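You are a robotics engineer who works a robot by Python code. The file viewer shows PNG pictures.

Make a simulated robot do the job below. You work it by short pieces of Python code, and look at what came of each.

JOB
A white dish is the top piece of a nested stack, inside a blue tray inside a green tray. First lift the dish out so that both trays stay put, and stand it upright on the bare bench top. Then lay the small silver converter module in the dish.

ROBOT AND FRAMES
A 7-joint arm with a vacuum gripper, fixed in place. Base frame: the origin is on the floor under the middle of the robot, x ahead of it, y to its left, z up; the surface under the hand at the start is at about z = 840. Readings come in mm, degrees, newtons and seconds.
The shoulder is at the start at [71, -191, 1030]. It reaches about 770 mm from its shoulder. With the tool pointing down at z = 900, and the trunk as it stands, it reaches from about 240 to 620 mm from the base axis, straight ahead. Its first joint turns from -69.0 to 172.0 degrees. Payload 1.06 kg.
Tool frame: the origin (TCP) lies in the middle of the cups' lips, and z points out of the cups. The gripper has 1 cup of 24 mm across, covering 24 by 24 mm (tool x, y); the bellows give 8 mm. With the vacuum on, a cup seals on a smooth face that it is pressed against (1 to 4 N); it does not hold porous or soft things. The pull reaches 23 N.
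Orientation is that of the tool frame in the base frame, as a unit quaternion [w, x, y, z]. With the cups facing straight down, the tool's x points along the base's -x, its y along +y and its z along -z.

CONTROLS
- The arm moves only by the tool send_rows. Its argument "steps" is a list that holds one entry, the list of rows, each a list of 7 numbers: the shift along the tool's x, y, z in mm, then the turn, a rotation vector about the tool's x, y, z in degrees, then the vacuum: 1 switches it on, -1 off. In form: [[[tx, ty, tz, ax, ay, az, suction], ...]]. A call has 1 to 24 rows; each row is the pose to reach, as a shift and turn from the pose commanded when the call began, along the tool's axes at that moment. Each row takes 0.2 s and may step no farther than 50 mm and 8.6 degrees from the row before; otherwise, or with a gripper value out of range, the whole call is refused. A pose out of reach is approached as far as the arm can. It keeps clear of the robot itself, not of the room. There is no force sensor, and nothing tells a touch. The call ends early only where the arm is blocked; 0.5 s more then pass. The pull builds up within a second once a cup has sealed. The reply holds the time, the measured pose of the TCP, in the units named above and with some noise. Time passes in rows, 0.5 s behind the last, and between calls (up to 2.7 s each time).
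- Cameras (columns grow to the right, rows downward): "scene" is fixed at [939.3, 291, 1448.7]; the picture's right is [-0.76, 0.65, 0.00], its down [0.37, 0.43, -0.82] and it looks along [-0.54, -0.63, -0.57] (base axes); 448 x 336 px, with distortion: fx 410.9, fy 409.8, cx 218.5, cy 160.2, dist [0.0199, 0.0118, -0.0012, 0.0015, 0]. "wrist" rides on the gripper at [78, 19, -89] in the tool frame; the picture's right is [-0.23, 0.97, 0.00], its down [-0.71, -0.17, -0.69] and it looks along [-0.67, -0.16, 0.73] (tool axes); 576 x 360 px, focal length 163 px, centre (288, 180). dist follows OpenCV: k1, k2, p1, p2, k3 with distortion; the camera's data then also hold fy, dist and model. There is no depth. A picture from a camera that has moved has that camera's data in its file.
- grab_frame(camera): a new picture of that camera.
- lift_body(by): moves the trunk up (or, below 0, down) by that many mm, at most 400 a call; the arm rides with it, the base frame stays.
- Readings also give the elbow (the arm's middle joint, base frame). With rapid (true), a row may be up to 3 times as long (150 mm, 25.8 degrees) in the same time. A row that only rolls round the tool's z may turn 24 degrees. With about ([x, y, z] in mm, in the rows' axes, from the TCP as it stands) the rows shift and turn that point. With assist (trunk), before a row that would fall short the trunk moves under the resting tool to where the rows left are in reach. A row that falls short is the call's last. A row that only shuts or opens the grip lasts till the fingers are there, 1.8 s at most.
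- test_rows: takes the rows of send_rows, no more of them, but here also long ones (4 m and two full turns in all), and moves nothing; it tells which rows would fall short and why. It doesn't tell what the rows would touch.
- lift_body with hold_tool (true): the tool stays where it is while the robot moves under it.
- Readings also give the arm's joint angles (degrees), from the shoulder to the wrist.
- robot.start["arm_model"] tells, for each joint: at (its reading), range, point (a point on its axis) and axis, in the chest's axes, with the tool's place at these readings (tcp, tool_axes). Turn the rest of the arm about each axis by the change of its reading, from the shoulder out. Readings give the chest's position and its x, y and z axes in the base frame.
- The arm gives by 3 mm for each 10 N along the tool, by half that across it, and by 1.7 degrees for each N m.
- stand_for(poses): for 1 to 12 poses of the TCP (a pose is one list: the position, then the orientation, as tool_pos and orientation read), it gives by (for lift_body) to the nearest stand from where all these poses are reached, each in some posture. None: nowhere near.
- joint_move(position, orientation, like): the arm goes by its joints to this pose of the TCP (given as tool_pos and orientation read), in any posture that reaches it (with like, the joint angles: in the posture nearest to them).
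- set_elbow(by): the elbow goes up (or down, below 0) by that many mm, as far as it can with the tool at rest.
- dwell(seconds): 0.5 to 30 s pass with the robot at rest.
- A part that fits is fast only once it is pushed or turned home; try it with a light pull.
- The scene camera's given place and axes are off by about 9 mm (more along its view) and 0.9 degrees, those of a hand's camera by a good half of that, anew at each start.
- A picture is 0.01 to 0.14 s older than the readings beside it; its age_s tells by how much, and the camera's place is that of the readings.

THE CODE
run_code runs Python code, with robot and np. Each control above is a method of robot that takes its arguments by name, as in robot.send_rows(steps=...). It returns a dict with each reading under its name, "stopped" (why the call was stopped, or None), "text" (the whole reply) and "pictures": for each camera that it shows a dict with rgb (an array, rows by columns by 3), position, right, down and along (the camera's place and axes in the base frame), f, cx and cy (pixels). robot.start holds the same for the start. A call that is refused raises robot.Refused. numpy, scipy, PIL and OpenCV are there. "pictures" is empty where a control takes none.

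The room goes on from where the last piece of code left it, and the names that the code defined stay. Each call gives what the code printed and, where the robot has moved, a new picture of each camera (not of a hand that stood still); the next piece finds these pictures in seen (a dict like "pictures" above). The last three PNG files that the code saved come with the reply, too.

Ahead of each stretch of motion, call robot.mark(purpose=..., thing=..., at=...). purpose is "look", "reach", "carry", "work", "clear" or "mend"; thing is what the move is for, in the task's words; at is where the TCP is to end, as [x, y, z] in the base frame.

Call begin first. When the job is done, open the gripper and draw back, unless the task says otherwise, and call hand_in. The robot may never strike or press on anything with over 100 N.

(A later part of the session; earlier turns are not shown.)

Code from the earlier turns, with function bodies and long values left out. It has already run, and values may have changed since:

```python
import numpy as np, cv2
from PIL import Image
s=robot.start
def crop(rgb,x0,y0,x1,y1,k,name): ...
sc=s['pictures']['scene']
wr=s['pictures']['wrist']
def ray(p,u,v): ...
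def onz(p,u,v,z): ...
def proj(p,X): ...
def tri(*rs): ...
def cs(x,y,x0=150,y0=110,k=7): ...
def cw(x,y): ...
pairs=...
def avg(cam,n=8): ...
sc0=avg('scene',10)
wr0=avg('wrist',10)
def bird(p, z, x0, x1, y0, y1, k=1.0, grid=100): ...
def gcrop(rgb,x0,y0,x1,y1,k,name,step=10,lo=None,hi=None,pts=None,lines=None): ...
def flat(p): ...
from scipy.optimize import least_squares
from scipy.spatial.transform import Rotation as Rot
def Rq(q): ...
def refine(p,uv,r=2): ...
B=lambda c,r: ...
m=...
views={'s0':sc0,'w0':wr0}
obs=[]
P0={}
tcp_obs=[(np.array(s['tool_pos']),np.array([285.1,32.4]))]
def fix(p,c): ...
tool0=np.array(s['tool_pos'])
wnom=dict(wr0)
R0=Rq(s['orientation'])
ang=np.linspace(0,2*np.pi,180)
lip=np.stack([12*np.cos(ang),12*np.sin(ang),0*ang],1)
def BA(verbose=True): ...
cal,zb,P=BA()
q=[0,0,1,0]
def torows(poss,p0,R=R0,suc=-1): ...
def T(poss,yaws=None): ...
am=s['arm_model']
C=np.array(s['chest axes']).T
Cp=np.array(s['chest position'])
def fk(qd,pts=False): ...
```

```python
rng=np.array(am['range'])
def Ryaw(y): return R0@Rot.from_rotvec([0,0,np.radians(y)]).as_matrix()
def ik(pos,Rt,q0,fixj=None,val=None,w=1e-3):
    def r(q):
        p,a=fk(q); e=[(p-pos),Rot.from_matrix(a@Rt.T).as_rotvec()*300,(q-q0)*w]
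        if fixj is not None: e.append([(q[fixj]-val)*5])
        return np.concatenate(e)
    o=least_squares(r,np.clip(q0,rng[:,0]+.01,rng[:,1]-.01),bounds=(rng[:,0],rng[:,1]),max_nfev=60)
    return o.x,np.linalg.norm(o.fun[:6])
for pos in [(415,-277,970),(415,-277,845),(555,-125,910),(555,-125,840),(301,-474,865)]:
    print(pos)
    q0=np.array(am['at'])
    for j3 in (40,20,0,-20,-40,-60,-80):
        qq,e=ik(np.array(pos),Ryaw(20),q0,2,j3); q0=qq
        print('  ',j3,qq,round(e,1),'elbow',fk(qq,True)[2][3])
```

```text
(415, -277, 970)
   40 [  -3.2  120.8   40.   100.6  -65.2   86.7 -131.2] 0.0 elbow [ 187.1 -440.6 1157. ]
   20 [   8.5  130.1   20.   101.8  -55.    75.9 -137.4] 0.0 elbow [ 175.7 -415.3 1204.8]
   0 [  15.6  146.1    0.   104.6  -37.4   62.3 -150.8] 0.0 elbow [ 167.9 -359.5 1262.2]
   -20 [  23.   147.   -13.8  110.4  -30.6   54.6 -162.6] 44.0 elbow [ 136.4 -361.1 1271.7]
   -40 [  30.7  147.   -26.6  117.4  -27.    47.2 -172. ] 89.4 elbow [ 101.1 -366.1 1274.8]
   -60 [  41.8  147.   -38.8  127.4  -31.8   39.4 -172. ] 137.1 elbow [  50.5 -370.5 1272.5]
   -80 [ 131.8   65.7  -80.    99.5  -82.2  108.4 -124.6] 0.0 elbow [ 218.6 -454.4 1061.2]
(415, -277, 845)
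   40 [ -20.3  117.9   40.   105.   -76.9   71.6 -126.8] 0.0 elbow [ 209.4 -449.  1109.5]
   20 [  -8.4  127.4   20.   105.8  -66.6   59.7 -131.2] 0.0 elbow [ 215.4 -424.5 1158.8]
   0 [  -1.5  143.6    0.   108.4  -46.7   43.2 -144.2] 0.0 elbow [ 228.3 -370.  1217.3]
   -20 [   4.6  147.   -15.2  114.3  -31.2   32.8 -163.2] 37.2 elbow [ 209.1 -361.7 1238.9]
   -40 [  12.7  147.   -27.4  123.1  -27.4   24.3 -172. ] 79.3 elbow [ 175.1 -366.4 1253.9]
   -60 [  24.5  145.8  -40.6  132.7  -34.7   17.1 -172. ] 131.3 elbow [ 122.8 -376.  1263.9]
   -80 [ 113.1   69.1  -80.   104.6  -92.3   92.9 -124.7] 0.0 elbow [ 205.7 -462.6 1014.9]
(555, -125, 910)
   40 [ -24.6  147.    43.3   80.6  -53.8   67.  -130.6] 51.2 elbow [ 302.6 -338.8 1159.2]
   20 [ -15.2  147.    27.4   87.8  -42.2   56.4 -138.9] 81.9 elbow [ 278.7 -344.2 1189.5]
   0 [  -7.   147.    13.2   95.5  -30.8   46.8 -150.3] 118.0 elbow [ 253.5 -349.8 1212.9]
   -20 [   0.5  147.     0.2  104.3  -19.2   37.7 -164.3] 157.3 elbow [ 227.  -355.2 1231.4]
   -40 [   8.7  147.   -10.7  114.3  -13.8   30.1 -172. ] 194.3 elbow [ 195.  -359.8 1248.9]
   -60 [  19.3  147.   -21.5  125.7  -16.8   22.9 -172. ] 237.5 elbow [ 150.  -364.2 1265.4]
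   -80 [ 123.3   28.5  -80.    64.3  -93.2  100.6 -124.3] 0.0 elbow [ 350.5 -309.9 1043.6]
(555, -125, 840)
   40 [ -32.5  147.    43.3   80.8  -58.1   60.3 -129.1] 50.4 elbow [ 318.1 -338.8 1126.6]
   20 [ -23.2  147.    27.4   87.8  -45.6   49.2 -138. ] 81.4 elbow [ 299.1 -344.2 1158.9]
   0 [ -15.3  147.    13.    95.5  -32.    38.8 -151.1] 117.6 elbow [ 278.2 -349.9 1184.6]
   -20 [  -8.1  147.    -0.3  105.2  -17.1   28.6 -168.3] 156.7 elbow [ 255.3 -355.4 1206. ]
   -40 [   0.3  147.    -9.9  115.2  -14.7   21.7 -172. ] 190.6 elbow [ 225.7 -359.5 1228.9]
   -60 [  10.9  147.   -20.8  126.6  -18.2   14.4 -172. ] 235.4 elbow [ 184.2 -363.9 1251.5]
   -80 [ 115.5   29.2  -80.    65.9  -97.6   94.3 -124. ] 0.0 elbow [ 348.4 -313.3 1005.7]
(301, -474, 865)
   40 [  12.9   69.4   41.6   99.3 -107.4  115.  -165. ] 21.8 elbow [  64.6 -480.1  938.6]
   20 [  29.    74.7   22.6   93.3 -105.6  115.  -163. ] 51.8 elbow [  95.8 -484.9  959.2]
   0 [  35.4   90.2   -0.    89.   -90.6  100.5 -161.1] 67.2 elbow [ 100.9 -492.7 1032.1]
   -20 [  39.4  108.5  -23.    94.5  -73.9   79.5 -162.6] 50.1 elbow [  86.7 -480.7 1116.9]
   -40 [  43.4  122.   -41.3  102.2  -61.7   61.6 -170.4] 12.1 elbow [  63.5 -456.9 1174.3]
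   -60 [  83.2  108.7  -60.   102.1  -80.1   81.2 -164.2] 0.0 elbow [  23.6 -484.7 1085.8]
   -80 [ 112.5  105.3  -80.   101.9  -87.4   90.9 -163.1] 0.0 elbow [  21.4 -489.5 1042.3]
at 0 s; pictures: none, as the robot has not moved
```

```python
S=fix(sc0,cal);W=fix(wr0,cal)
print('flap',tri(ray(S,504/3,207/3),ray(W,421/2.5,488/2.5)),tri(ray(S,502/3,322/3),ray(W,437/2.5,612/2.5)))
for pos in [(415,-277,970),(415,-277,845),(555,-125,910),(555,-125,840),(301,-474,865),(301,-474,940)]:
    print(pos)
    q0=np.array([131.8,65.7,-80,99.5,-82.2,108.4,-124.6])
    for j3 in (-90,-80,-70,-60,-50,-40):
        qq,e=ik(np.array(pos),Ryaw(30),q0,2,j3); q0=qq
        print('  ',j3,qq,round(e,1),'elbow',fk(qq,True)[2][3])
```

```text
flap (array([ 336.3, -588.1, 1022.9]), [np.float64(1.19736491826356), np.float64(1.197364918263692)]) (array([ 405. , -534.8, 1037. ]), [np.float64(80.22644030575474), np.float64(80.22644030575489)])
(415, -277, 970)
   -90 [ 139.6   66.1  -90.    99.5  -79.7  105.1 -115.2] 0.0 elbow [ 213.2 -455.2 1075.5]
   -80 [ 131.8   65.7  -80.    99.5  -82.2  108.4 -114.6] 0.0 elbow [ 218.6 -454.4 1061.2]
   -70 [ 124.2   64.8  -70.    99.4  -84.9  112.  -114.2] 0.0 elbow [ 224.4 -452.4 1046.4]
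   -60 [ 116.6   63.7  -60.2   99.8  -87.6  115.  -114. ] 3.0 elbow [ 228.8 -450.4 1030.5]
   -50 [ 108.6   64.3  -51.1  101.8  -89.7  115.  -114.3] 17.7 elbow [ 223.6 -453.  1013.4]
   -40 [ 100.5   64.8  -42.   103.9  -91.6  115.  -115. ] 32.1 elbow [ 215.9 -455.8  997.1]
(415, -277, 845)
   -90 [ 121.2   69.3  -90.   104.6  -90.1   89.8 -114.7] 0.0 elbow [ 205.7 -463.  1028.8]
   -80 [ 113.1   69.1  -80.   104.6  -92.3   92.9 -114.7] 0.0 elbow [ 205.7 -462.6 1014.9]
   -70 [ 105.1   68.3  -70.   104.7  -94.6   96.1 -114.9] 0.0 elbow [ 206.  -461.4 1000.5]
   -60 [  97.3   67.   -60.   104.7  -97.    99.6 -115.3] 0.0 elbow [ 206.5 -459.   985. ]
   -50 [  89.8   65.   -50.   104.8  -99.9  103.5 -115.9] 0.0 elbow [ 207.3 -455.1  967.7]
   -40 [  82.7   62.1  -40.   105.  -103.4  108.  -116.9] 0.0 elbow [ 208.7 -449.   948.1]
(555, -125, 910)
   -90 [ 128.4   28.9  -90.    64.3  -85.9   95.7 -114.3] 0.0 elbow [ 348.1 -311.4 1063.2]
   -80 [ 123.3   28.5  -80.    64.3  -93.2  100.6 -114.3] 0.0 elbow [ 350.5 -309.9 1043.6]
   -70 [ 118.3   27.4  -70.    64.5 -100.8  105.5 -114.8] 0.0 elbow [ 352.5 -305.9 1024. ]
   -60 [ 113.5   25.7  -60.    65.  -108.7  110.4 -116. ] 0.0 elbow [ 354.  -299.3 1004.5]
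   -50 [ 108.8   23.5  -50.2   65.7 -117.   115.  -118. ] 1.8 elbow [ 354.8 -290.8  985.1]
   -40 [ 104.3   21.9  -42.2   66.3 -123.6  115.  -121. ] 22.1 elbow [ 352.8 -285.7  965.4]
(555, -125, 840)
   -90 [ 120.7   29.5  -90.    65.8  -90.4   89.4 -113.7] 0.0 elbow [ 348.8 -314.5 1025.9]
   -80 [ 115.5   29.2  -80.    65.9  -97.6   94.3 -114. ] 0.0 elbow [ 348.4 -313.3 1005.7]
   -70 [ 110.4   28.2  -70.    66.2 -105.    99.3 -114.9] 0.0 elbow [ 347.5 -309.6  985.5]
   -60 [ 105.4   26.5  -60.    66.8 -112.7  104.2 -116.4] 0.0 elbow [ 346.2 -303.3  965.4]
   -50 [ 100.6   24.1  -50.    67.6 -121.   109.2 -118.7] 0.0 elbow [ 344.5 -294.1  945.4]
   -40 [  96.1   20.9  -40.    68.8 -130.1  114.2 -121.8] 0.0 elbow [ 342.2 -281.5  925.8]
(301, -474, 865)
   -90 [ 126.2  105.   -90.   101.9  -90.3   94.7 -153.1] 0.0 elbow [  22.3 -489.9 1025.1]
   -80 [ 112.5  105.3  -80.   101.9  -87.4   90.9 -153.1] 0.0 elbow [  21.4 -489.5 1042.3]
   -70 [  98.5  106.4  -70.   102.   -84.2   86.6 -153.5] 0.0 elbow [  21.6 -488.1 1061.4]
   -60 [  83.2  108.7  -60.   102.1  -80.1   81.2 -154.2] 0.0 elbow [  23.6 -484.7 1085.8]
   -50 [  63.9  114.3  -50.   102.5  -72.5   71.8 -156.6] 0.0 elbow [  32.  -475.1 1126.8]
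   -40 [  43.4  122.   -41.3  102.2  -61.7   61.6 -160.4] 12.1 elbow [  63.5 -456.9 1174.3]
(301, -474, 940)
   -90 [ 143.9  101.6  -90.    99.   -91.1  112.5 -152.8] 0.0 elbow [  42.4 -492.3 1016.9]
   -80 [ 131.3  101.8  -80.    99.   -88.9  109.8 -152.8] 0.0 elbow [  38.  -492.1 1028.4]
   -70 [ 118.4  102.5  -70.    99.   -86.6  106.7 -152.9] 0.0 elbow [  33.7 -491.4 1041.1]
   -60 [ 104.8  104.1  -60.    99.1  -83.7  103.1 -153.2] 0.0 elbow [  29.2 -489.7 1057.1]
   -50 [  89.6  107.2  -50.    99.2  -79.6   97.6 -154. ] 0.0 elbow [  24.3 -485.8 1080.8]
   -40 [  63.5  118.9  -40.   100.1  -66.7   81.9 -158.8] 0.0 elbow [  22.  -464.  1150.8]
at 0 s; pictures: none, as the robot has not moved
```

```python
print(onz(S,502/3,322/3,1023),onz(S,504/3,207/3,1023))
def quat(R):
    x,y,z,w=Rot.from_matrix(R).as_quat(); return [w,x,y,z]
qa,e=ik(np.array([413,-275,955]),Ryaw(30),np.array([139.6,66.1,-90,99.5,-79.7,105.1,-115.2]),2,-95);print(qa,e,quat(Ryaw(30)))
for t in np.linspace(0,1,11):
    p,a,o=fk(np.array(am['at'])*(1-t)+qa*t,True);print(round(t,1),p,np.round(a[:,2],2).tolist(),o[3],o[5])
```

```text
[ 470.7 -404.6 1023. ] [ 337.7 -585.2 1023. ]
[ 141.5   66.9  -95.   101.3  -79.5  101.6 -114.8] 1.1596637870120219e-06 [np.float64(0.0), np.float64(0.2588190451025207), np.float64(0.9659258262890682), np.float64(0.0)]
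0.0 [ 216.  -294.9 1160.6] [0.0, 0.0, -1.0] [  10.  -429.6 1205.4] [ 215.9 -294.9 1343.5]
0.1 [ 224.6 -326.4 1139.6] [0.04, 0.1, -0.99] [   4.1 -450.3 1170.6] [ 217.4 -344.6 1321.5]
0.2 [ 237.5 -349.3 1113.3] [0.06, 0.19, -0.98] [   7.3 -467.1 1135.9] [ 225.7 -383.6 1292.7]
0.3 [ 255.3 -362.3 1084.4] [0.07, 0.26, -0.96] [  19.2 -480.  1103.7] [ 241.8 -409.7 1260.6]
0.4 [ 277.3 -365.  1055.6] [0.07, 0.31, -0.95] [  38.9 -488.5 1076.2] [ 265.1 -421.7 1229.1]
0.5 [ 302.1 -358.2 1029. ] [0.05, 0.34, -0.94] [  64.6 -492.8 1055.3] [ 293.3 -419.8 1201. ]
0.6 [ 327.8 -343.9 1006. ] [0.02, 0.33, -0.94] [  94.4 -492.9 1042.4] [ 323.6 -405.  1178.4]
0.7 [ 352.5 -325.   987.3] [-0.0, 0.3, -0.95] [ 126.  -489.1 1038.2] [ 352.8 -379.7 1161.8]
0.8 [ 375.1 -304.9  972.6] [-0.02, 0.23, -0.97] [ 157.1 -481.6 1042.9] [ 378.3 -347.1 1150.6]
0.9 [ 395.1 -287.1  961.8] [-0.02, 0.13, -0.99] [ 185.5 -470.8 1056.1] [ 398.5 -310.8 1143.1]
1.0 [ 413. -275.  955.] [0.0, 0.0, -1.0] [ 209.1 -457.1 1076.7] [ 413. -275. 1138.]
at 0 s; pictures: none, as the robot has not moved
```

```python
robot.mark(purpose='reach',thing='white dish',at=[415,-277,848])
r=robot.joint_move(position=[413,-275,955],orientation=[float(v) for v in quat(Ryaw(30))],like=[float(v) for v in qa])
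print(r['text'])
sc1=avg('scene',8); wr1=avg('wrist',8)
r1=r
gcrop(wr1['rgb'],170,20,410,230,5,'a.png',step=20)
gcrop(sc1['rgb'],150,60,300,230,6,'b.png')
Image.fromarray(bird(flat(fix(wr1,cal)),zb,0,900,-800,200)).save('c.png')
```

```text
clock: 2.9
tool_pos: [413.8, -274.0, 954.2]
orientation: [-0.001, 0.258, 0.966, 0.002]
joint angles: [118.4, 66.3, -73.6, 101.6, -87.1, 105.1, -114.5]
elbow: [214.1, -458.2, 1064.1]
trunk travel left (down, up): [-325.0, 167.0]
chest position: [49.2, -1.1, 1067.2]
chest axes: [[0.8707, 0.0, -0.4919], [0.0, 1.0, 0.0], [0.4919, 0.0, 0.8707]]
at 3 s; pictures: scene, wrist, a.png, b.png, c.png
```

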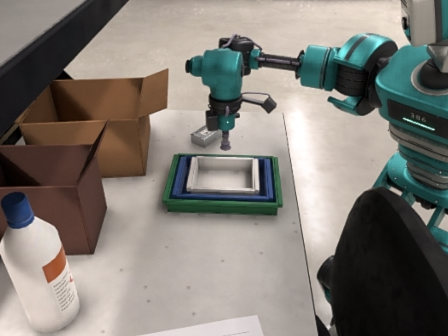

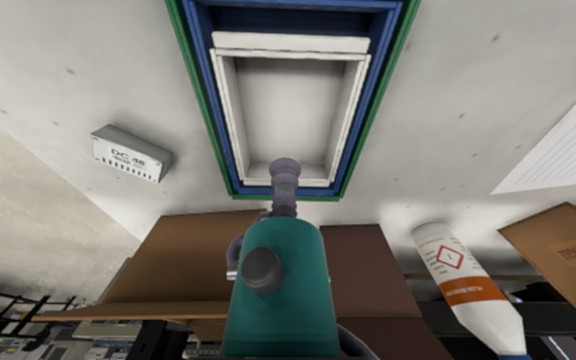

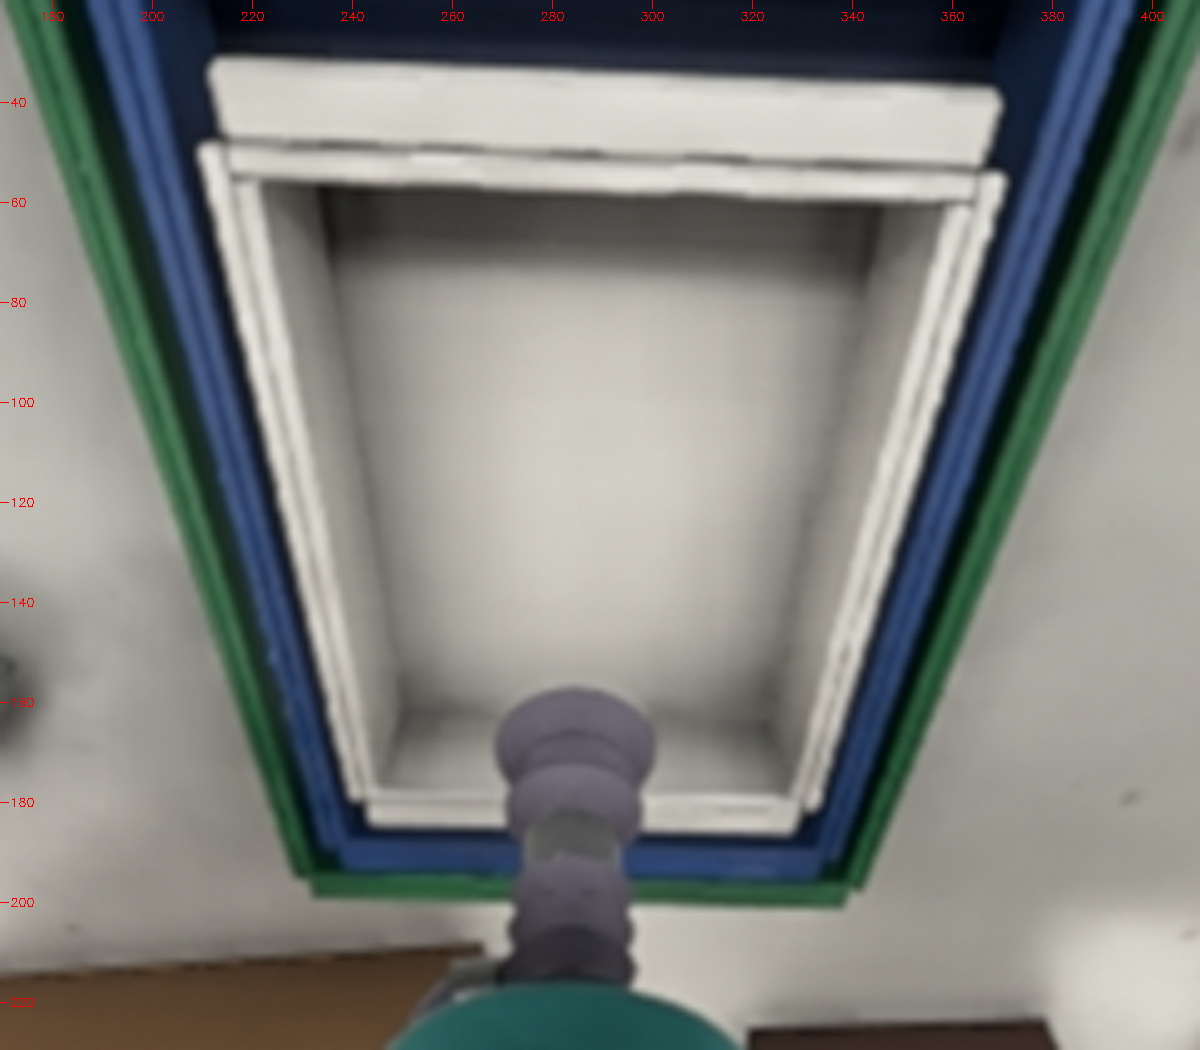

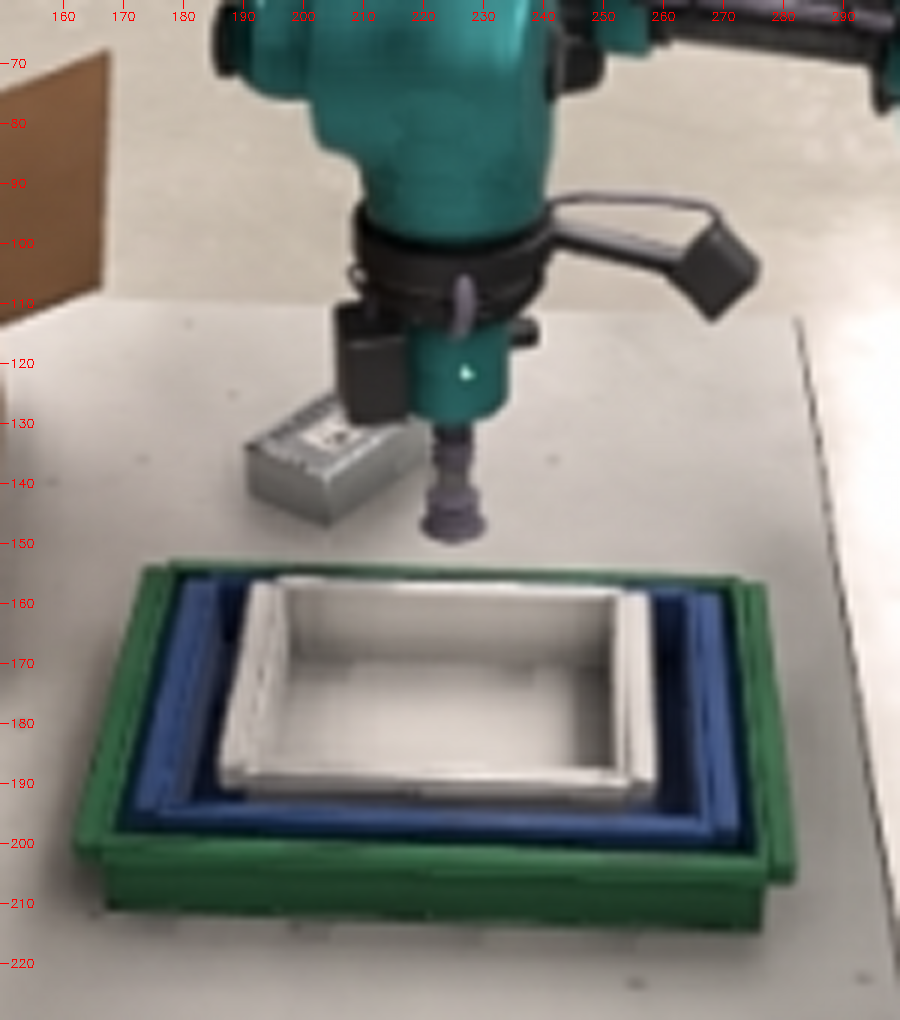

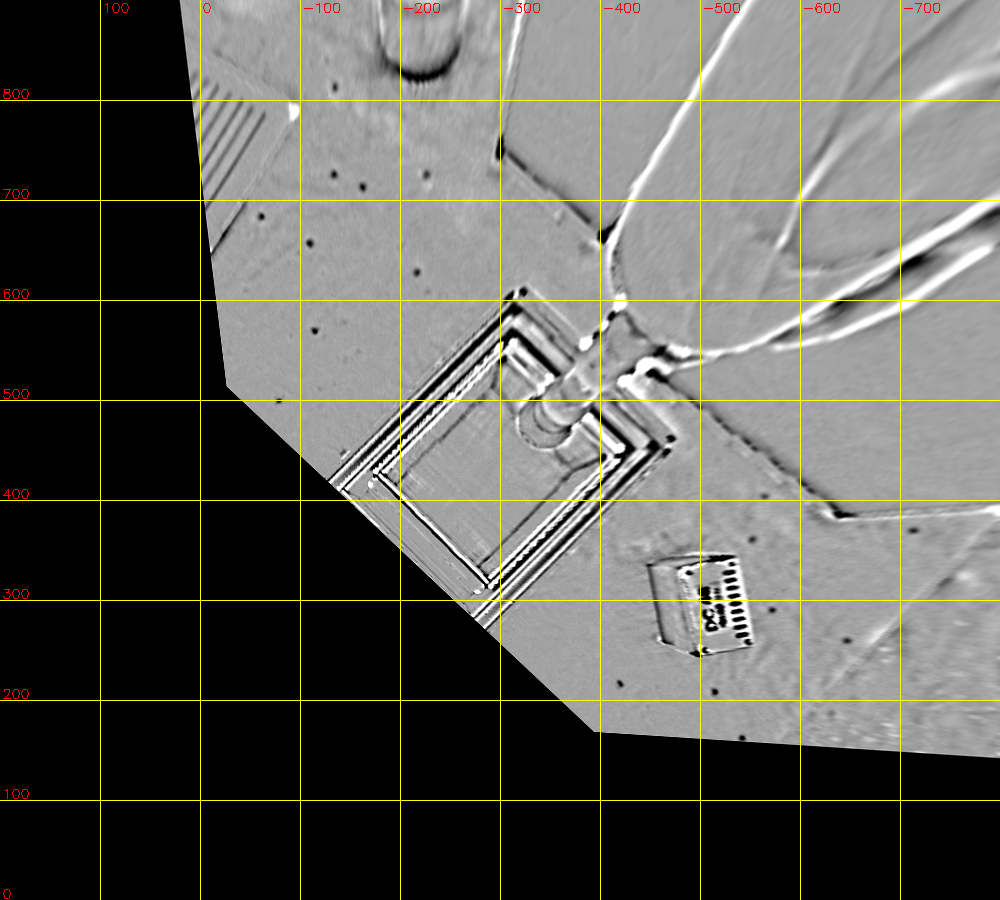

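```python
views['w1']=wr1
W1=fix(wr1,cal)
for n in [k for k in P if k[0]=='k']:
    uv=proj(W1,P[n])[0]
    if 6<uv[0]<570 and 6<uv[1]<354:
        u2=refine(wr1,uv); print(n,uv,u2-uv); obs.append(('w1',n,u2,.3))
for i,(a,b) in enumerate([((333,163),(334,174)),((362,175),(363,187)),((425,162),(426,174)),((332,75),(335,87))]):
    n='k%d'%(20+i); X=B(*b); X[2]=zb; P0[n]=X
    obs.append(('s0',n,refine(sc0,proj(sc0,B(*a))[0]),.3)); obs.append(('w1',n,refine(wr1,proj(W1,X)[0]),.3))
tcp_obs.append((np.array(r1['tool_pos']),np.array([225.1,147.0])))
c1=lambda x,y:np.array(cs(x,y,170,20,5))
for n,uv in [('dish near-robot/-y',c1(212,60)),('dish near-robot/+y',c1(1001,92)),('dish far/+y',c1(797,833)),('green f/+y',c1(845,905)),('green f/-y',c1(312,895))]:
    obs.append(('w1',n,uv,.7))
cal,zb,P=BA()
gcrop(wr1['rgb'],80,110,185,195,10,'a.png',pts=proj(fix(wr1,cal),[P['mod%d'%i] for i in (1,2,3,4)]))
gcrop(wr0['rgb'],205,108,255,156,16,'b.png',pts=proj(fix(wr0,cal),[P['mod%d'%i] for i in (1,2,3,4)]))
gcrop(sc0['rgb'],185,116,228,152,20,'c.png',pts=proj(fix(sc0,cal),[P['mod%d'%i] for i in (1,2,3,4)]))
```

```text
k0 [495.6  35.6] [-0.2  2. ]
k1 [461.6 114.1] [-0.4  1.2]
k2 [475.3 153.5] [-1.1  0.9]
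k3 [519.6 145.8] [-1.9  1. ]
k4 [396.1 178.5] [-0.6  0.6]
k5 [70.2 69.9] [-0.2  1.2]
k6 [ 55.4 122.6] [-0.5  0.4]
k8 [164.4 191.8] [-0.1  0.3]
k9 [117.6 176.9] [-0.1  0.4]
k10 [ 89.1 188.6] [-0.5  0.1]
cal [-1.68, -1.9, 5.33, -0.11, 0.98, 0.97, 2.8, 4.41, -4.25, -0.1, -0.15, -0.19] zb 837.8909437546494 0.9592366620651981 rms 0.6442181938165386 lip [ 0.9 -0.9  0.6]
dish near-robot/-y [ 317.5 -263.5  883.4] [0.9 0.9 2.7]
dish near-robot/+y [ 403.  -178.7  883.2] [1.  0.8 2.1]
dish far/+y [ 516.7 -291.6  884.2] [1.8 1.3 2. ]
green r/-y [ 260.2 -249.9  869.3] [1.8 1.7 2.7]
green r/+y [ 388.4 -123.1  870.4] [2.1 1.8 2.3]
green f/+y [ 569.8 -305.6  871.9] [1.8 1.4 1.9]
green f/-y [ 442.9 -432.4  871.3] [1.3 2.3 2.3]
mod1 [ 267.8 -502.7  866.3] [1.9 2.6 3.2]
mod2 [ 257.5 -459.2  865.3] [1.8 2.4 3.1]
mod3 [ 332.9 -444.5  866.1] [2.  2.4 3. ]
mod4 [ 345.  -487.4  867. ] [2.1 2.6 3. ]
at 3 s; pictures: a.png, b.png, c.png
```

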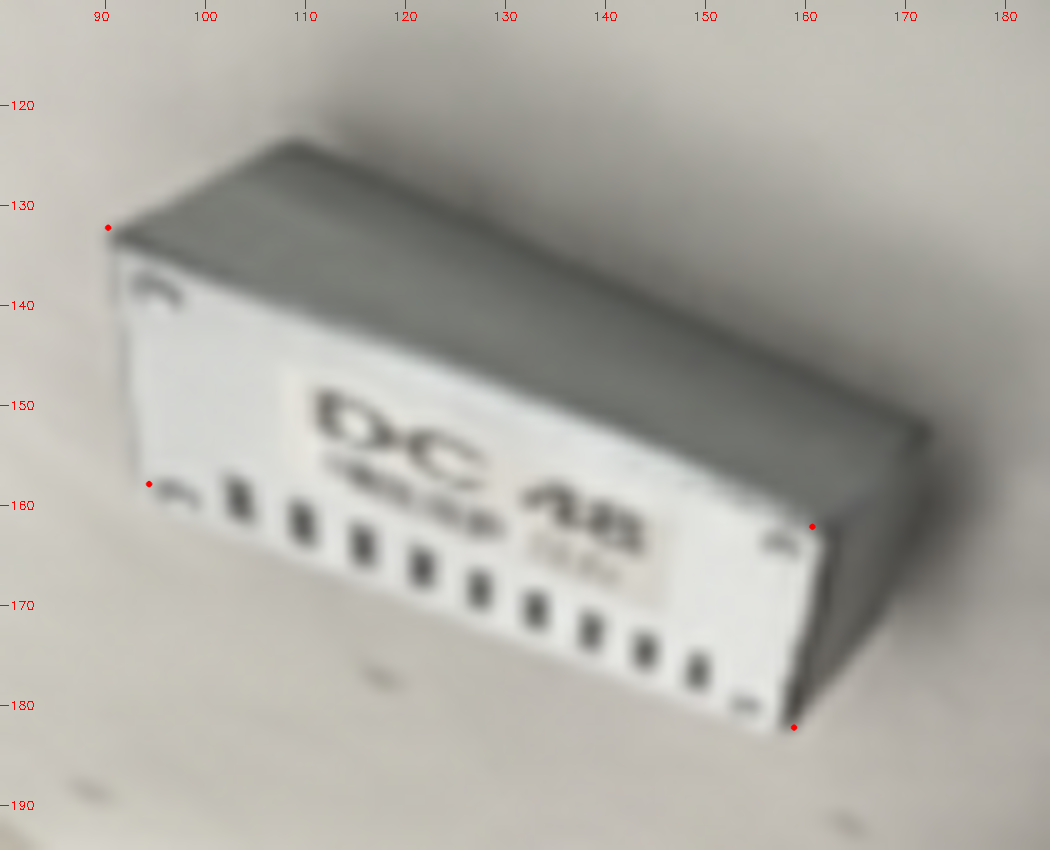

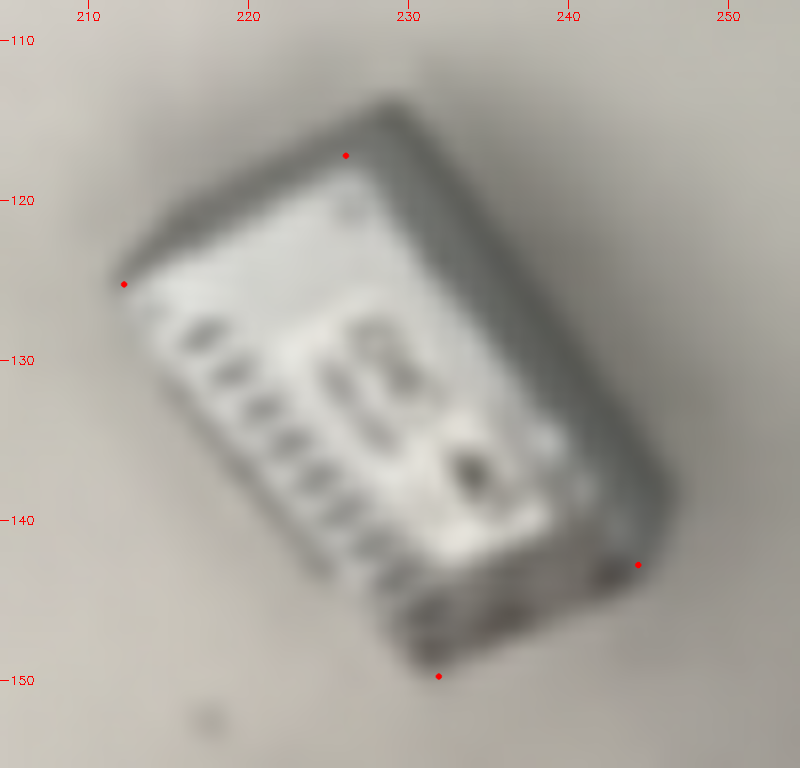

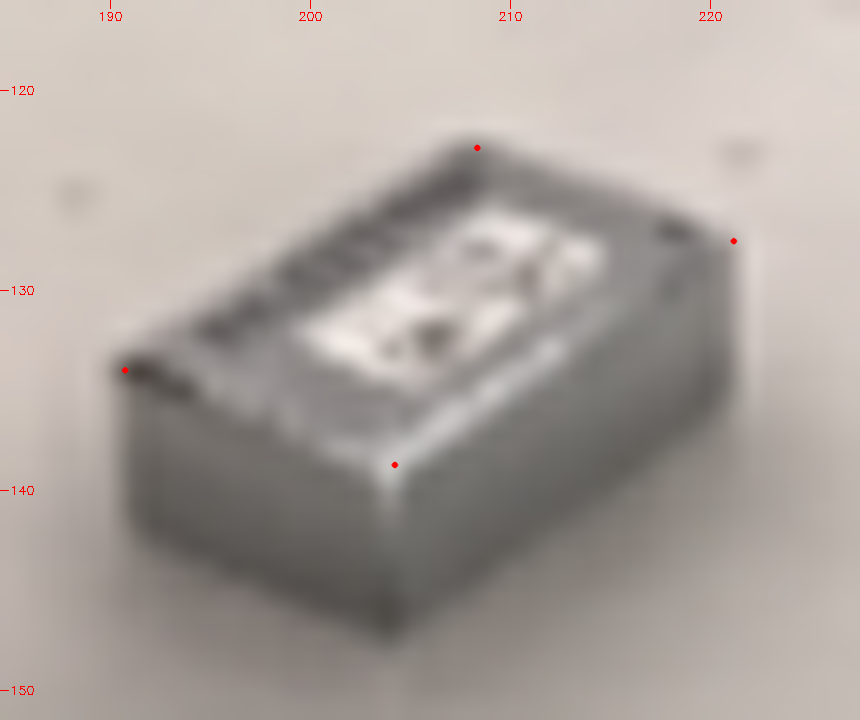

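```python
for n,uv in [('mod1',(93.5,158.5)),('mod2',(90.5,133)),('mod3',(161.8,162.5)),('mod4',(158.5,182.5))]: obs.append(('w1',n,np.array(uv),.6))
cal,zb,P=BA()
S=fix(sc0,cal);W0=fix(wr0,cal);W1=fix(wr1,cal)
def box(x):
    cx,cy,th,a,b,zt,zf=x; u=np.array([np.cos(th),np.sin(th),0]); n=np.array([-np.sin(th),np.cos(th),0]); c=np.array([cx,cy,0])
    return {(i,j,k):c+i*a*u+j*b*n+np.array([0,0,z]) for i in(-1,1) for j in(-1,1) for k,z in(('t',zt),('f',zf))}
c2=lambda x,y:np.array(cs(x,y,150,60,6))
def ld(a,b,p):
    d=(b-a)/np.linalg.norm(b-a); return d[0]*(p[1]-a[1])-d[1]*(p[0]-a[0])
def rs(x):
    b=box(x); r=[]
    for key,uv in [((-1,-1,'t'),c1(260,181)),((-1,1,'t'),c1(949,203)),((1,-1,'t'),c1(380,792)),((1,1,'t'),c1(792,797)),((1,-1,'f'),c1(402,712)),((1,1,'f'),c1(772,720))]:
        r+=list(proj(W1,b[key])[0]-uv)
    for j,uv in [(-1,c1(330,210)),(-1,c1(358,430)),(1,c1(875,230)),(1,c1(828,440))]:
        r.append(ld(proj(W1,b[(-1,j,'f')])[0],proj(W1,b[(1,j,'f')])[0],uv))
    for key,uv in [((1,-1,'t'),c2(287,587)),((-1,-1,'t'),c2(616,598)),((-1,1,'t'),c2(614,768))]:
        r+=list(proj(S,b[key])[0]-uv)
    r.append(ld(proj(S,b[(-1,-1,'f')])[0],proj(S,b[(1,-1,'f')])[0],c2(440,661)))
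    return np.array(r)
o=least_squares(rs,[416,-278,-.78,65,50,884,848]); db=o.x; print(db,np.degrees(db[2]),o.fun)
b=box(db)
def edges(b,p):
    L=[proj(p,[b[(i,j,k)] for i,j in[(-1,-1),(-1,1),(1,1),(1,-1),(-1,-1)]]) for k in'tf']
    return L
gcrop(wr1['rgb'],170,20,410,230,5,'a.png',step=20,lines=edges(b,W1))
gcrop(sc0['rgb'],175,145,275,205,10,'b.png',lines=edges(b,S))
for i in range(3): print(robot.grab_frame(camera='wrist')['text'][:90])
```

```text
cal [-1.78, -1.9, 5.3, -0.11, 0.98, 0.98, 2.8, 4.39, -4.23, -0.11, -0.15, -0.19] zb 837.8887666606095 0.9594262865901793 rms 0.6340832087069291 lip [ 1.  -0.8  0.6]
dish near-robot/-y [ 317.5 -263.5  883.4] [0.9 0.9 2.7]
dish near-robot/+y [ 403.  -178.7  883.2] [1.  0.8 2.1]
dish far/+y [ 516.7 -291.6  884.2] [1.8 1.3 2. ]
green r/-y [ 260.2 -249.9  869.3] [1.8 1.7 2.7]
green r/+y [ 388.5 -123.1  870.4] [2.1 1.8 2.3]
green f/+y [ 569.8 -305.6  871.9] [1.8 1.4 1.9]
green f/-y [ 442.9 -432.5  871.2] [1.3 2.3 2.3]
mod1 [ 267.7 -502.5  867.6] [1.1 2.4 1.9]
mod2 [ 258.  -459.6  865.7] [1.1 2.1 1.9]
mod3 [ 333.9 -444.5  865.7] [0.8 2.4 2.3]
mod4 [ 344.7 -487.5  867.5] [0.9 2.6 2.2]
[ 416.5 -277.4   -0.8   65.8   55.2  887.1  851.3] -45.07336264013886 [ 0.  -0.3 -0.2  0.2  0.4 -0.4 -0.4  0.4  0.5 -0.3 -0.5 -0.2 -1.   0.4
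  0.5  0.6 -0.1  0.1 -0.6 -0.3  0.4 -0.3  0.4]
taken
taken
taken
at 3 s; pictures: a.png, b.png
```

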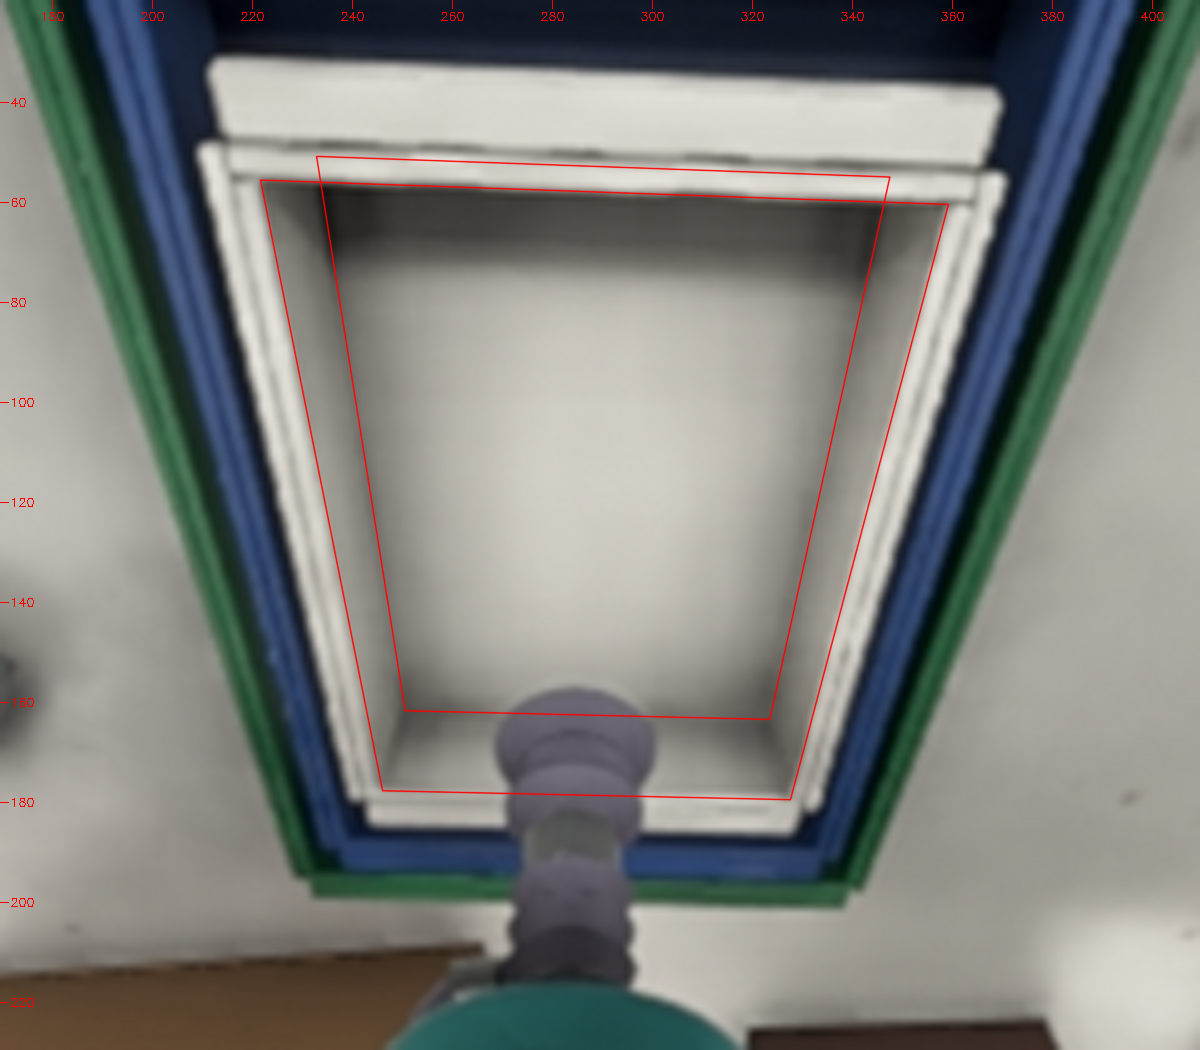

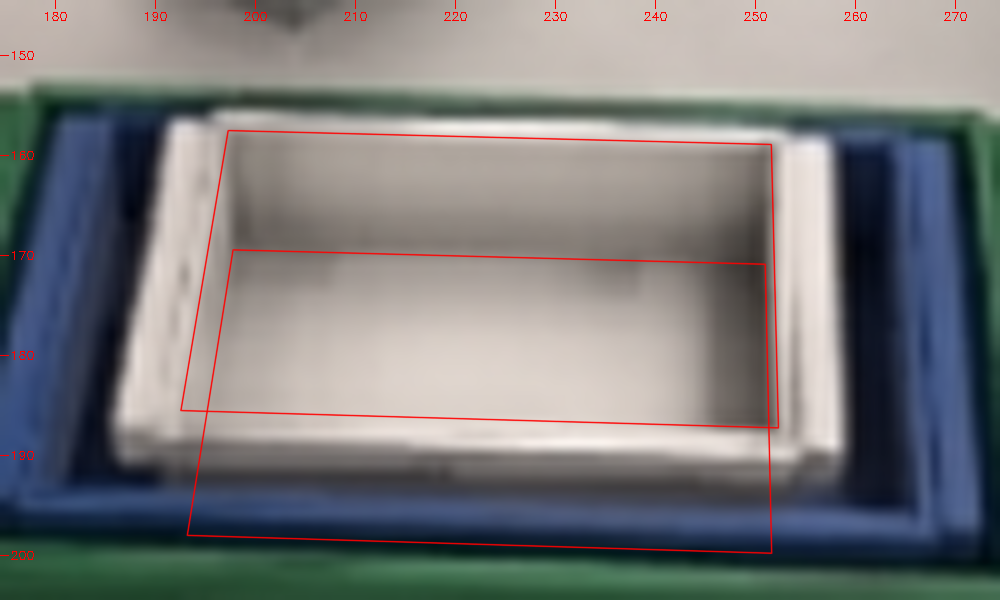

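```python
cmd={'p':np.array([413,-275,955.]),'yaw':30.}
def mk(path):
    R=Ryaw(cmd['yaw'])
    return [[float(v) for v in R.T@(np.array(p[:3],float)-cmd['p'])]+[0.,0.,float(p[3]-cmd['yaw']),int(p[4])] for p in path]
def go(path,**kw):
    rows=mk(path); t=robot.test_rows(steps=[rows])['text']
    if 'every row' not in t: print('NOT SENT',t); return None
    r=robot.send_rows(steps=[rows],**kw); cmd['p']=np.array(path[-1][:3],float); cmd['yaw']=float(path[-1][3])
    print(r['stopped'],r['text']); return r
print(robot.test_rows(steps=[mk([(416.4,-277.4,847,30,1),(416.4,-277.4,915,30,1),(555,-125,915,30,1),(555,-125,838,30,1),(555,-125,915,30,1),(301,-474,920,30,1),(301,-474,862,30,1),(301,-474,935,30,1),(555,-125,935,86,1),(555,-125,865,86,1),(555,-125,980,86,1)])])['text'])
robot.mark(purpose='reach',thing='white dish',at=[416,-277,847])
r=go([(414,-275.8,943,30,-1),(415.5,-276.8,920,30,-1),(416.4,-277.4,895,30,-1),(416.4,-277.4,874,30,-1),(416.4,-277.4,860,30,-1),(416.4,-277.4,853,30,1),(416.4,-277.4,849,30,1),(416.4,-277.4,847,30,1),(416.4,-277.4,847,30,1)])
wr2=avg('wrist',4); sc2=avg('scene',4); r2=r
gcrop(wr2['rgb'],240,130,330,225,9,'a.png')
gcrop(sc2['rgb'],150,110,300,230,6,'b.png')
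```

```text
every row is in reach
None clock: 4.8
tool_pos: [415.6, -276.9, 851.3]
orientation: [0.0, 0.257, 0.966, 0.002]
joint angles: [105.9, 68.0, -77.4, 102.8, -94.7, 91.0, -115.9]
elbow: [205.1, -462.1, 1028.3]
joints allow a turn about the tool's z of: [280.0, -50.0]
trunk travel left (down, up): [-353.0, 140.0]
chest position: [49.0, 0.1, 1067.5]
chest axes: [[0.8711, -0.0001, -0.4912], [0.0, 1.0, -0.0001], [0.4912, 0.0001, 0.8711]]
at 5 s; pictures: scene, wrist, a.png, b.png
```

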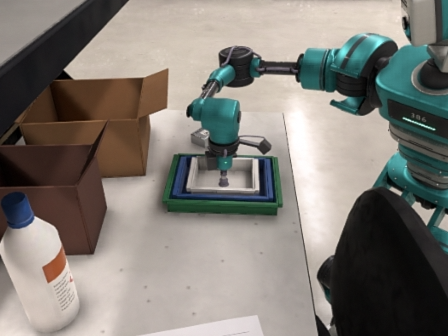

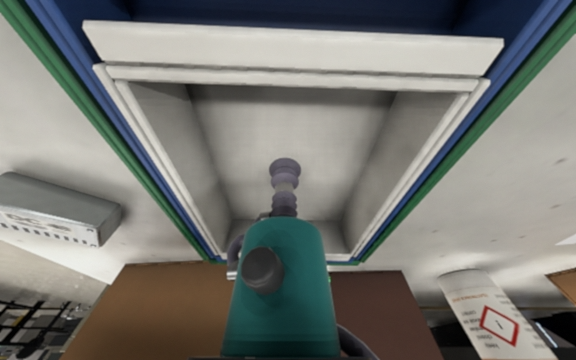

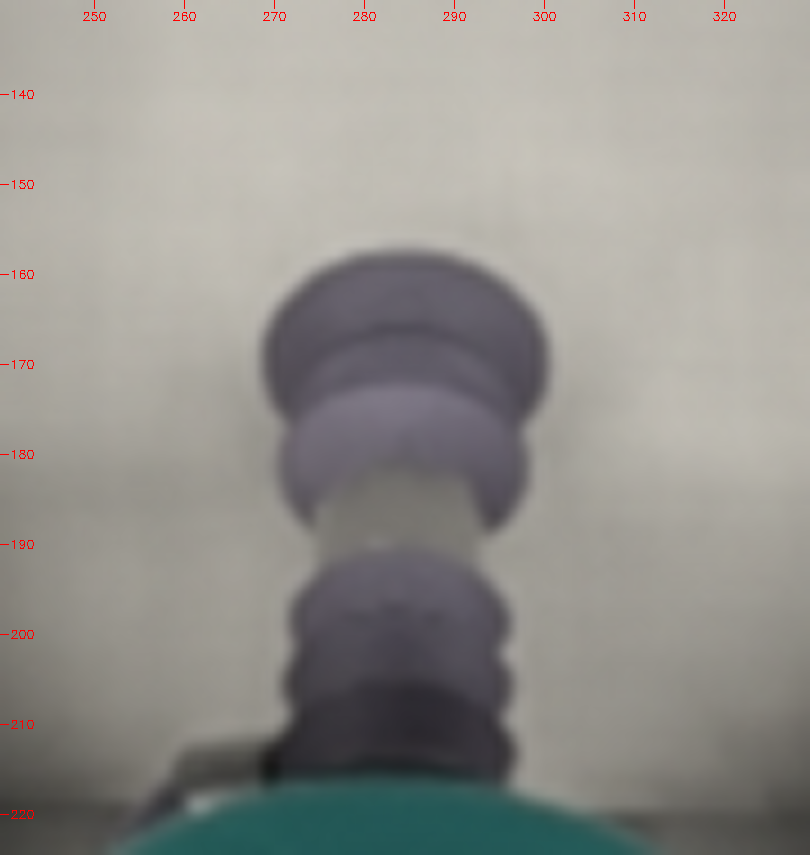

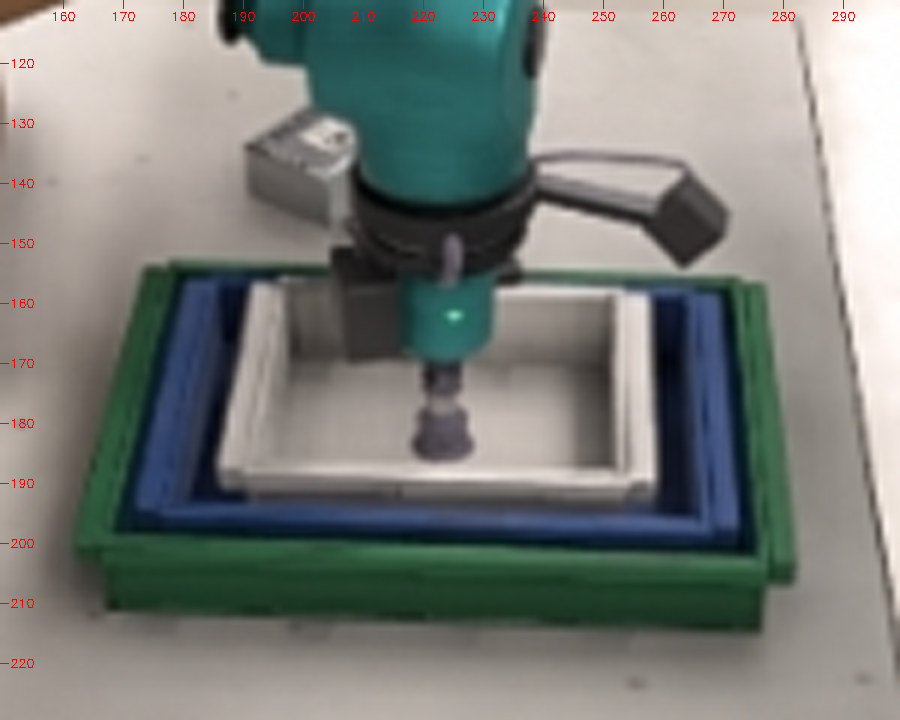

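```python
robot.mark(purpose='carry',thing='white dish',at=[560,-127,840])
r=go([(416.4,-277.4,z,30,1) for z in (851,856,864,876,891,905,914)])
wr3=avg('wrist',4); sc3=avg('scene',6); r3=r
gcrop(sc3['rgb'],150,110,300,230,6,'b.png')
Image.fromarray(bird(fix(sc3,cal),zb,300,850,-450,150,1.5,50)).save('a.png')
```

```text
None clock: 6.8
tool_pos: [417.1, -277.8, 913.6]
orientation: [-0.001, 0.257, 0.966, 0.002]
joint angles: [115.0, 67.5, -76.5, 102.3, -89.5, 99.5, -115.5]
elbow: [209.5, -460.6, 1049.4]
joints allow a turn about the tool's z of: [280.0, -50.0]
trunk travel left (down, up): [-353.0, 140.0]
chest position: [50.1, -0.8, 1066.0]
chest axes: [[0.8692, 0.0, -0.4944], [0.0, 1.0, 0.0], [0.4944, 0.0, 0.8692]]
at 7 s; pictures: scene, wrist, b.png, a.png
```

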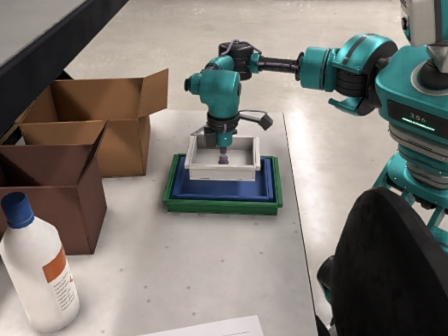

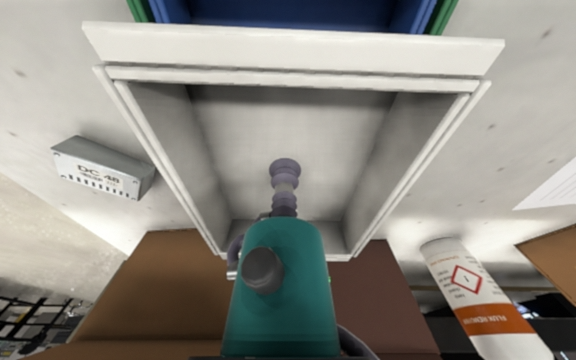

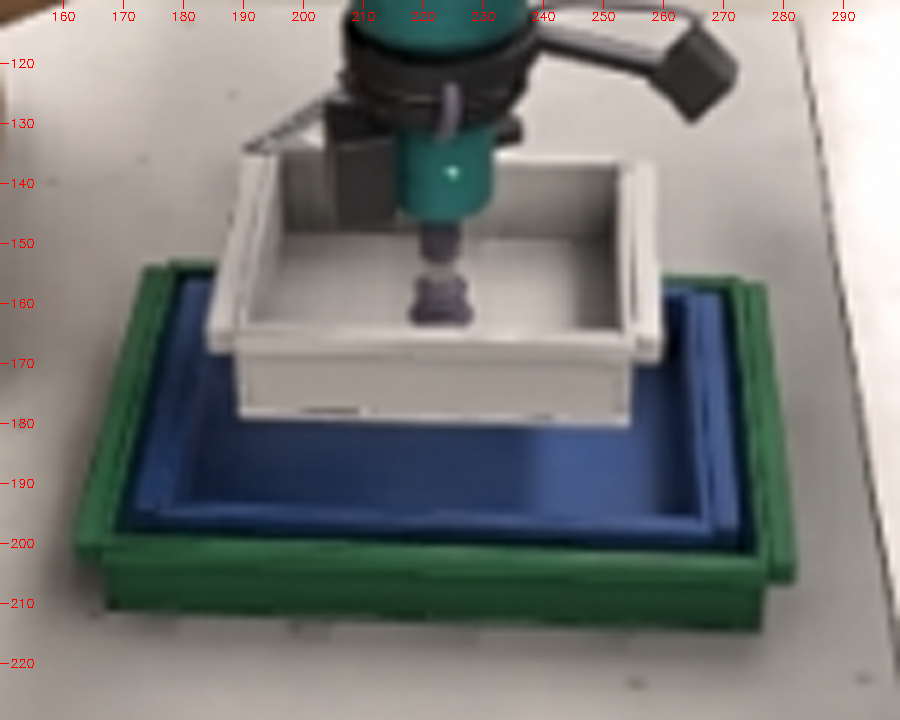

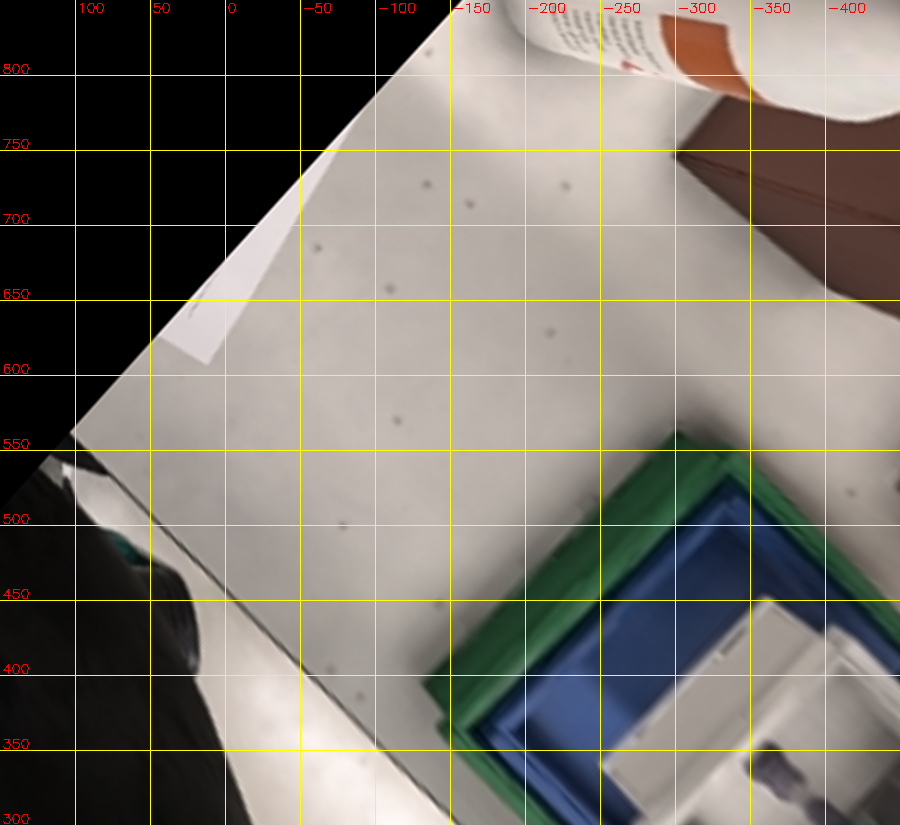

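```python
print('chair tip',tri(ray(S,378,188),ray(W0,392,84)),tri(ray(S,360,195),ray(W0,394,92)))
th=db[2]; U=np.array([np.cos(th),np.sin(th),0]); N=np.array([-np.sin(th),np.cos(th),0])
c=np.array(r3['tool_pos'])
for uv in [(189.3,179),(254.3,180.5),(222,179.7)]:
    o_,d_=ray(S,*uv); t=((c+N*59.7-o_)@N)/(d_@N); X=o_+t*d_; print((X-c)@U,X[2]-c[2])
for uv in [(167,211.2),(276.3,214.8)]:
    print(onz(S,*uv,zb)@N,onz(S,*uv,zb)@U)
print(P['green r/+y']@N,P['green f/+y']@N)
```

```text
chair tip (array([246.1, -43.5, 884.2]), [np.float64(49.966305832920035), np.float64(49.966305832920135)]) (array([272.2, -48.9, 876.2]), [np.float64(33.348522242731384), np.float64(33.34852224273127)])
70.89792554499351 -4.9534636196272
-69.63566975993541 -4.043271475227698
-0.10187039125707287 -4.343152563080707
186.22751875720425 611.9608278713882
186.4991044231418 370.996084996296
188.1257376048465 187.58601761733914
at 7 s; pictures: none, as the robot has not moved
```

```python
A=np.array([416.4,-277.4]); D=np.array([562.,-124.])
print(proj(S,[[504,-68,950],[504,-68,1020],[562,-124,1100]]))
path=[(*(A+(D-A)*f),z,30,1) for f,z in [(.04,917),(.14,919),(.29,919),(.47,919),(.65,918),(.81,914),(.93,903),(.99,886),(1,868),(1,855),(1,847),(1,843),(1,840.5)]]
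r=go(path); r4=r
wr4=avg('wrist',4); sc4=avg('scene',6)
gcrop(sc4['rgb'],140,140,320,320,6,'b.png')
```

```text
[[266.8 213.5]
 [269.3 182.7]
 [221.8 142.1]]
None clock: 9.6
tool_pos: [562.5, -123.7, 844.8]
orientation: [0.001, 0.258, 0.966, 0.0]
joint angles: [111.7, 27.0, -80.2, 61.1, -99.3, 91.7, -116.8]
elbow: [349.4, -303.6, 1019.4]
joints allow a turn about the tool's z of: [290.0, -50.0]
trunk travel left (down, up): [-353.0, 140.0]
chest position: [49.7, -0.8, 1066.2]
chest axes: [[0.8696, 0.0, -0.4938], [0.0, 1.0, 0.0], [0.4938, 0.0, 0.8696]]
at 10 s; pictures: scene, wrist, b.png
```

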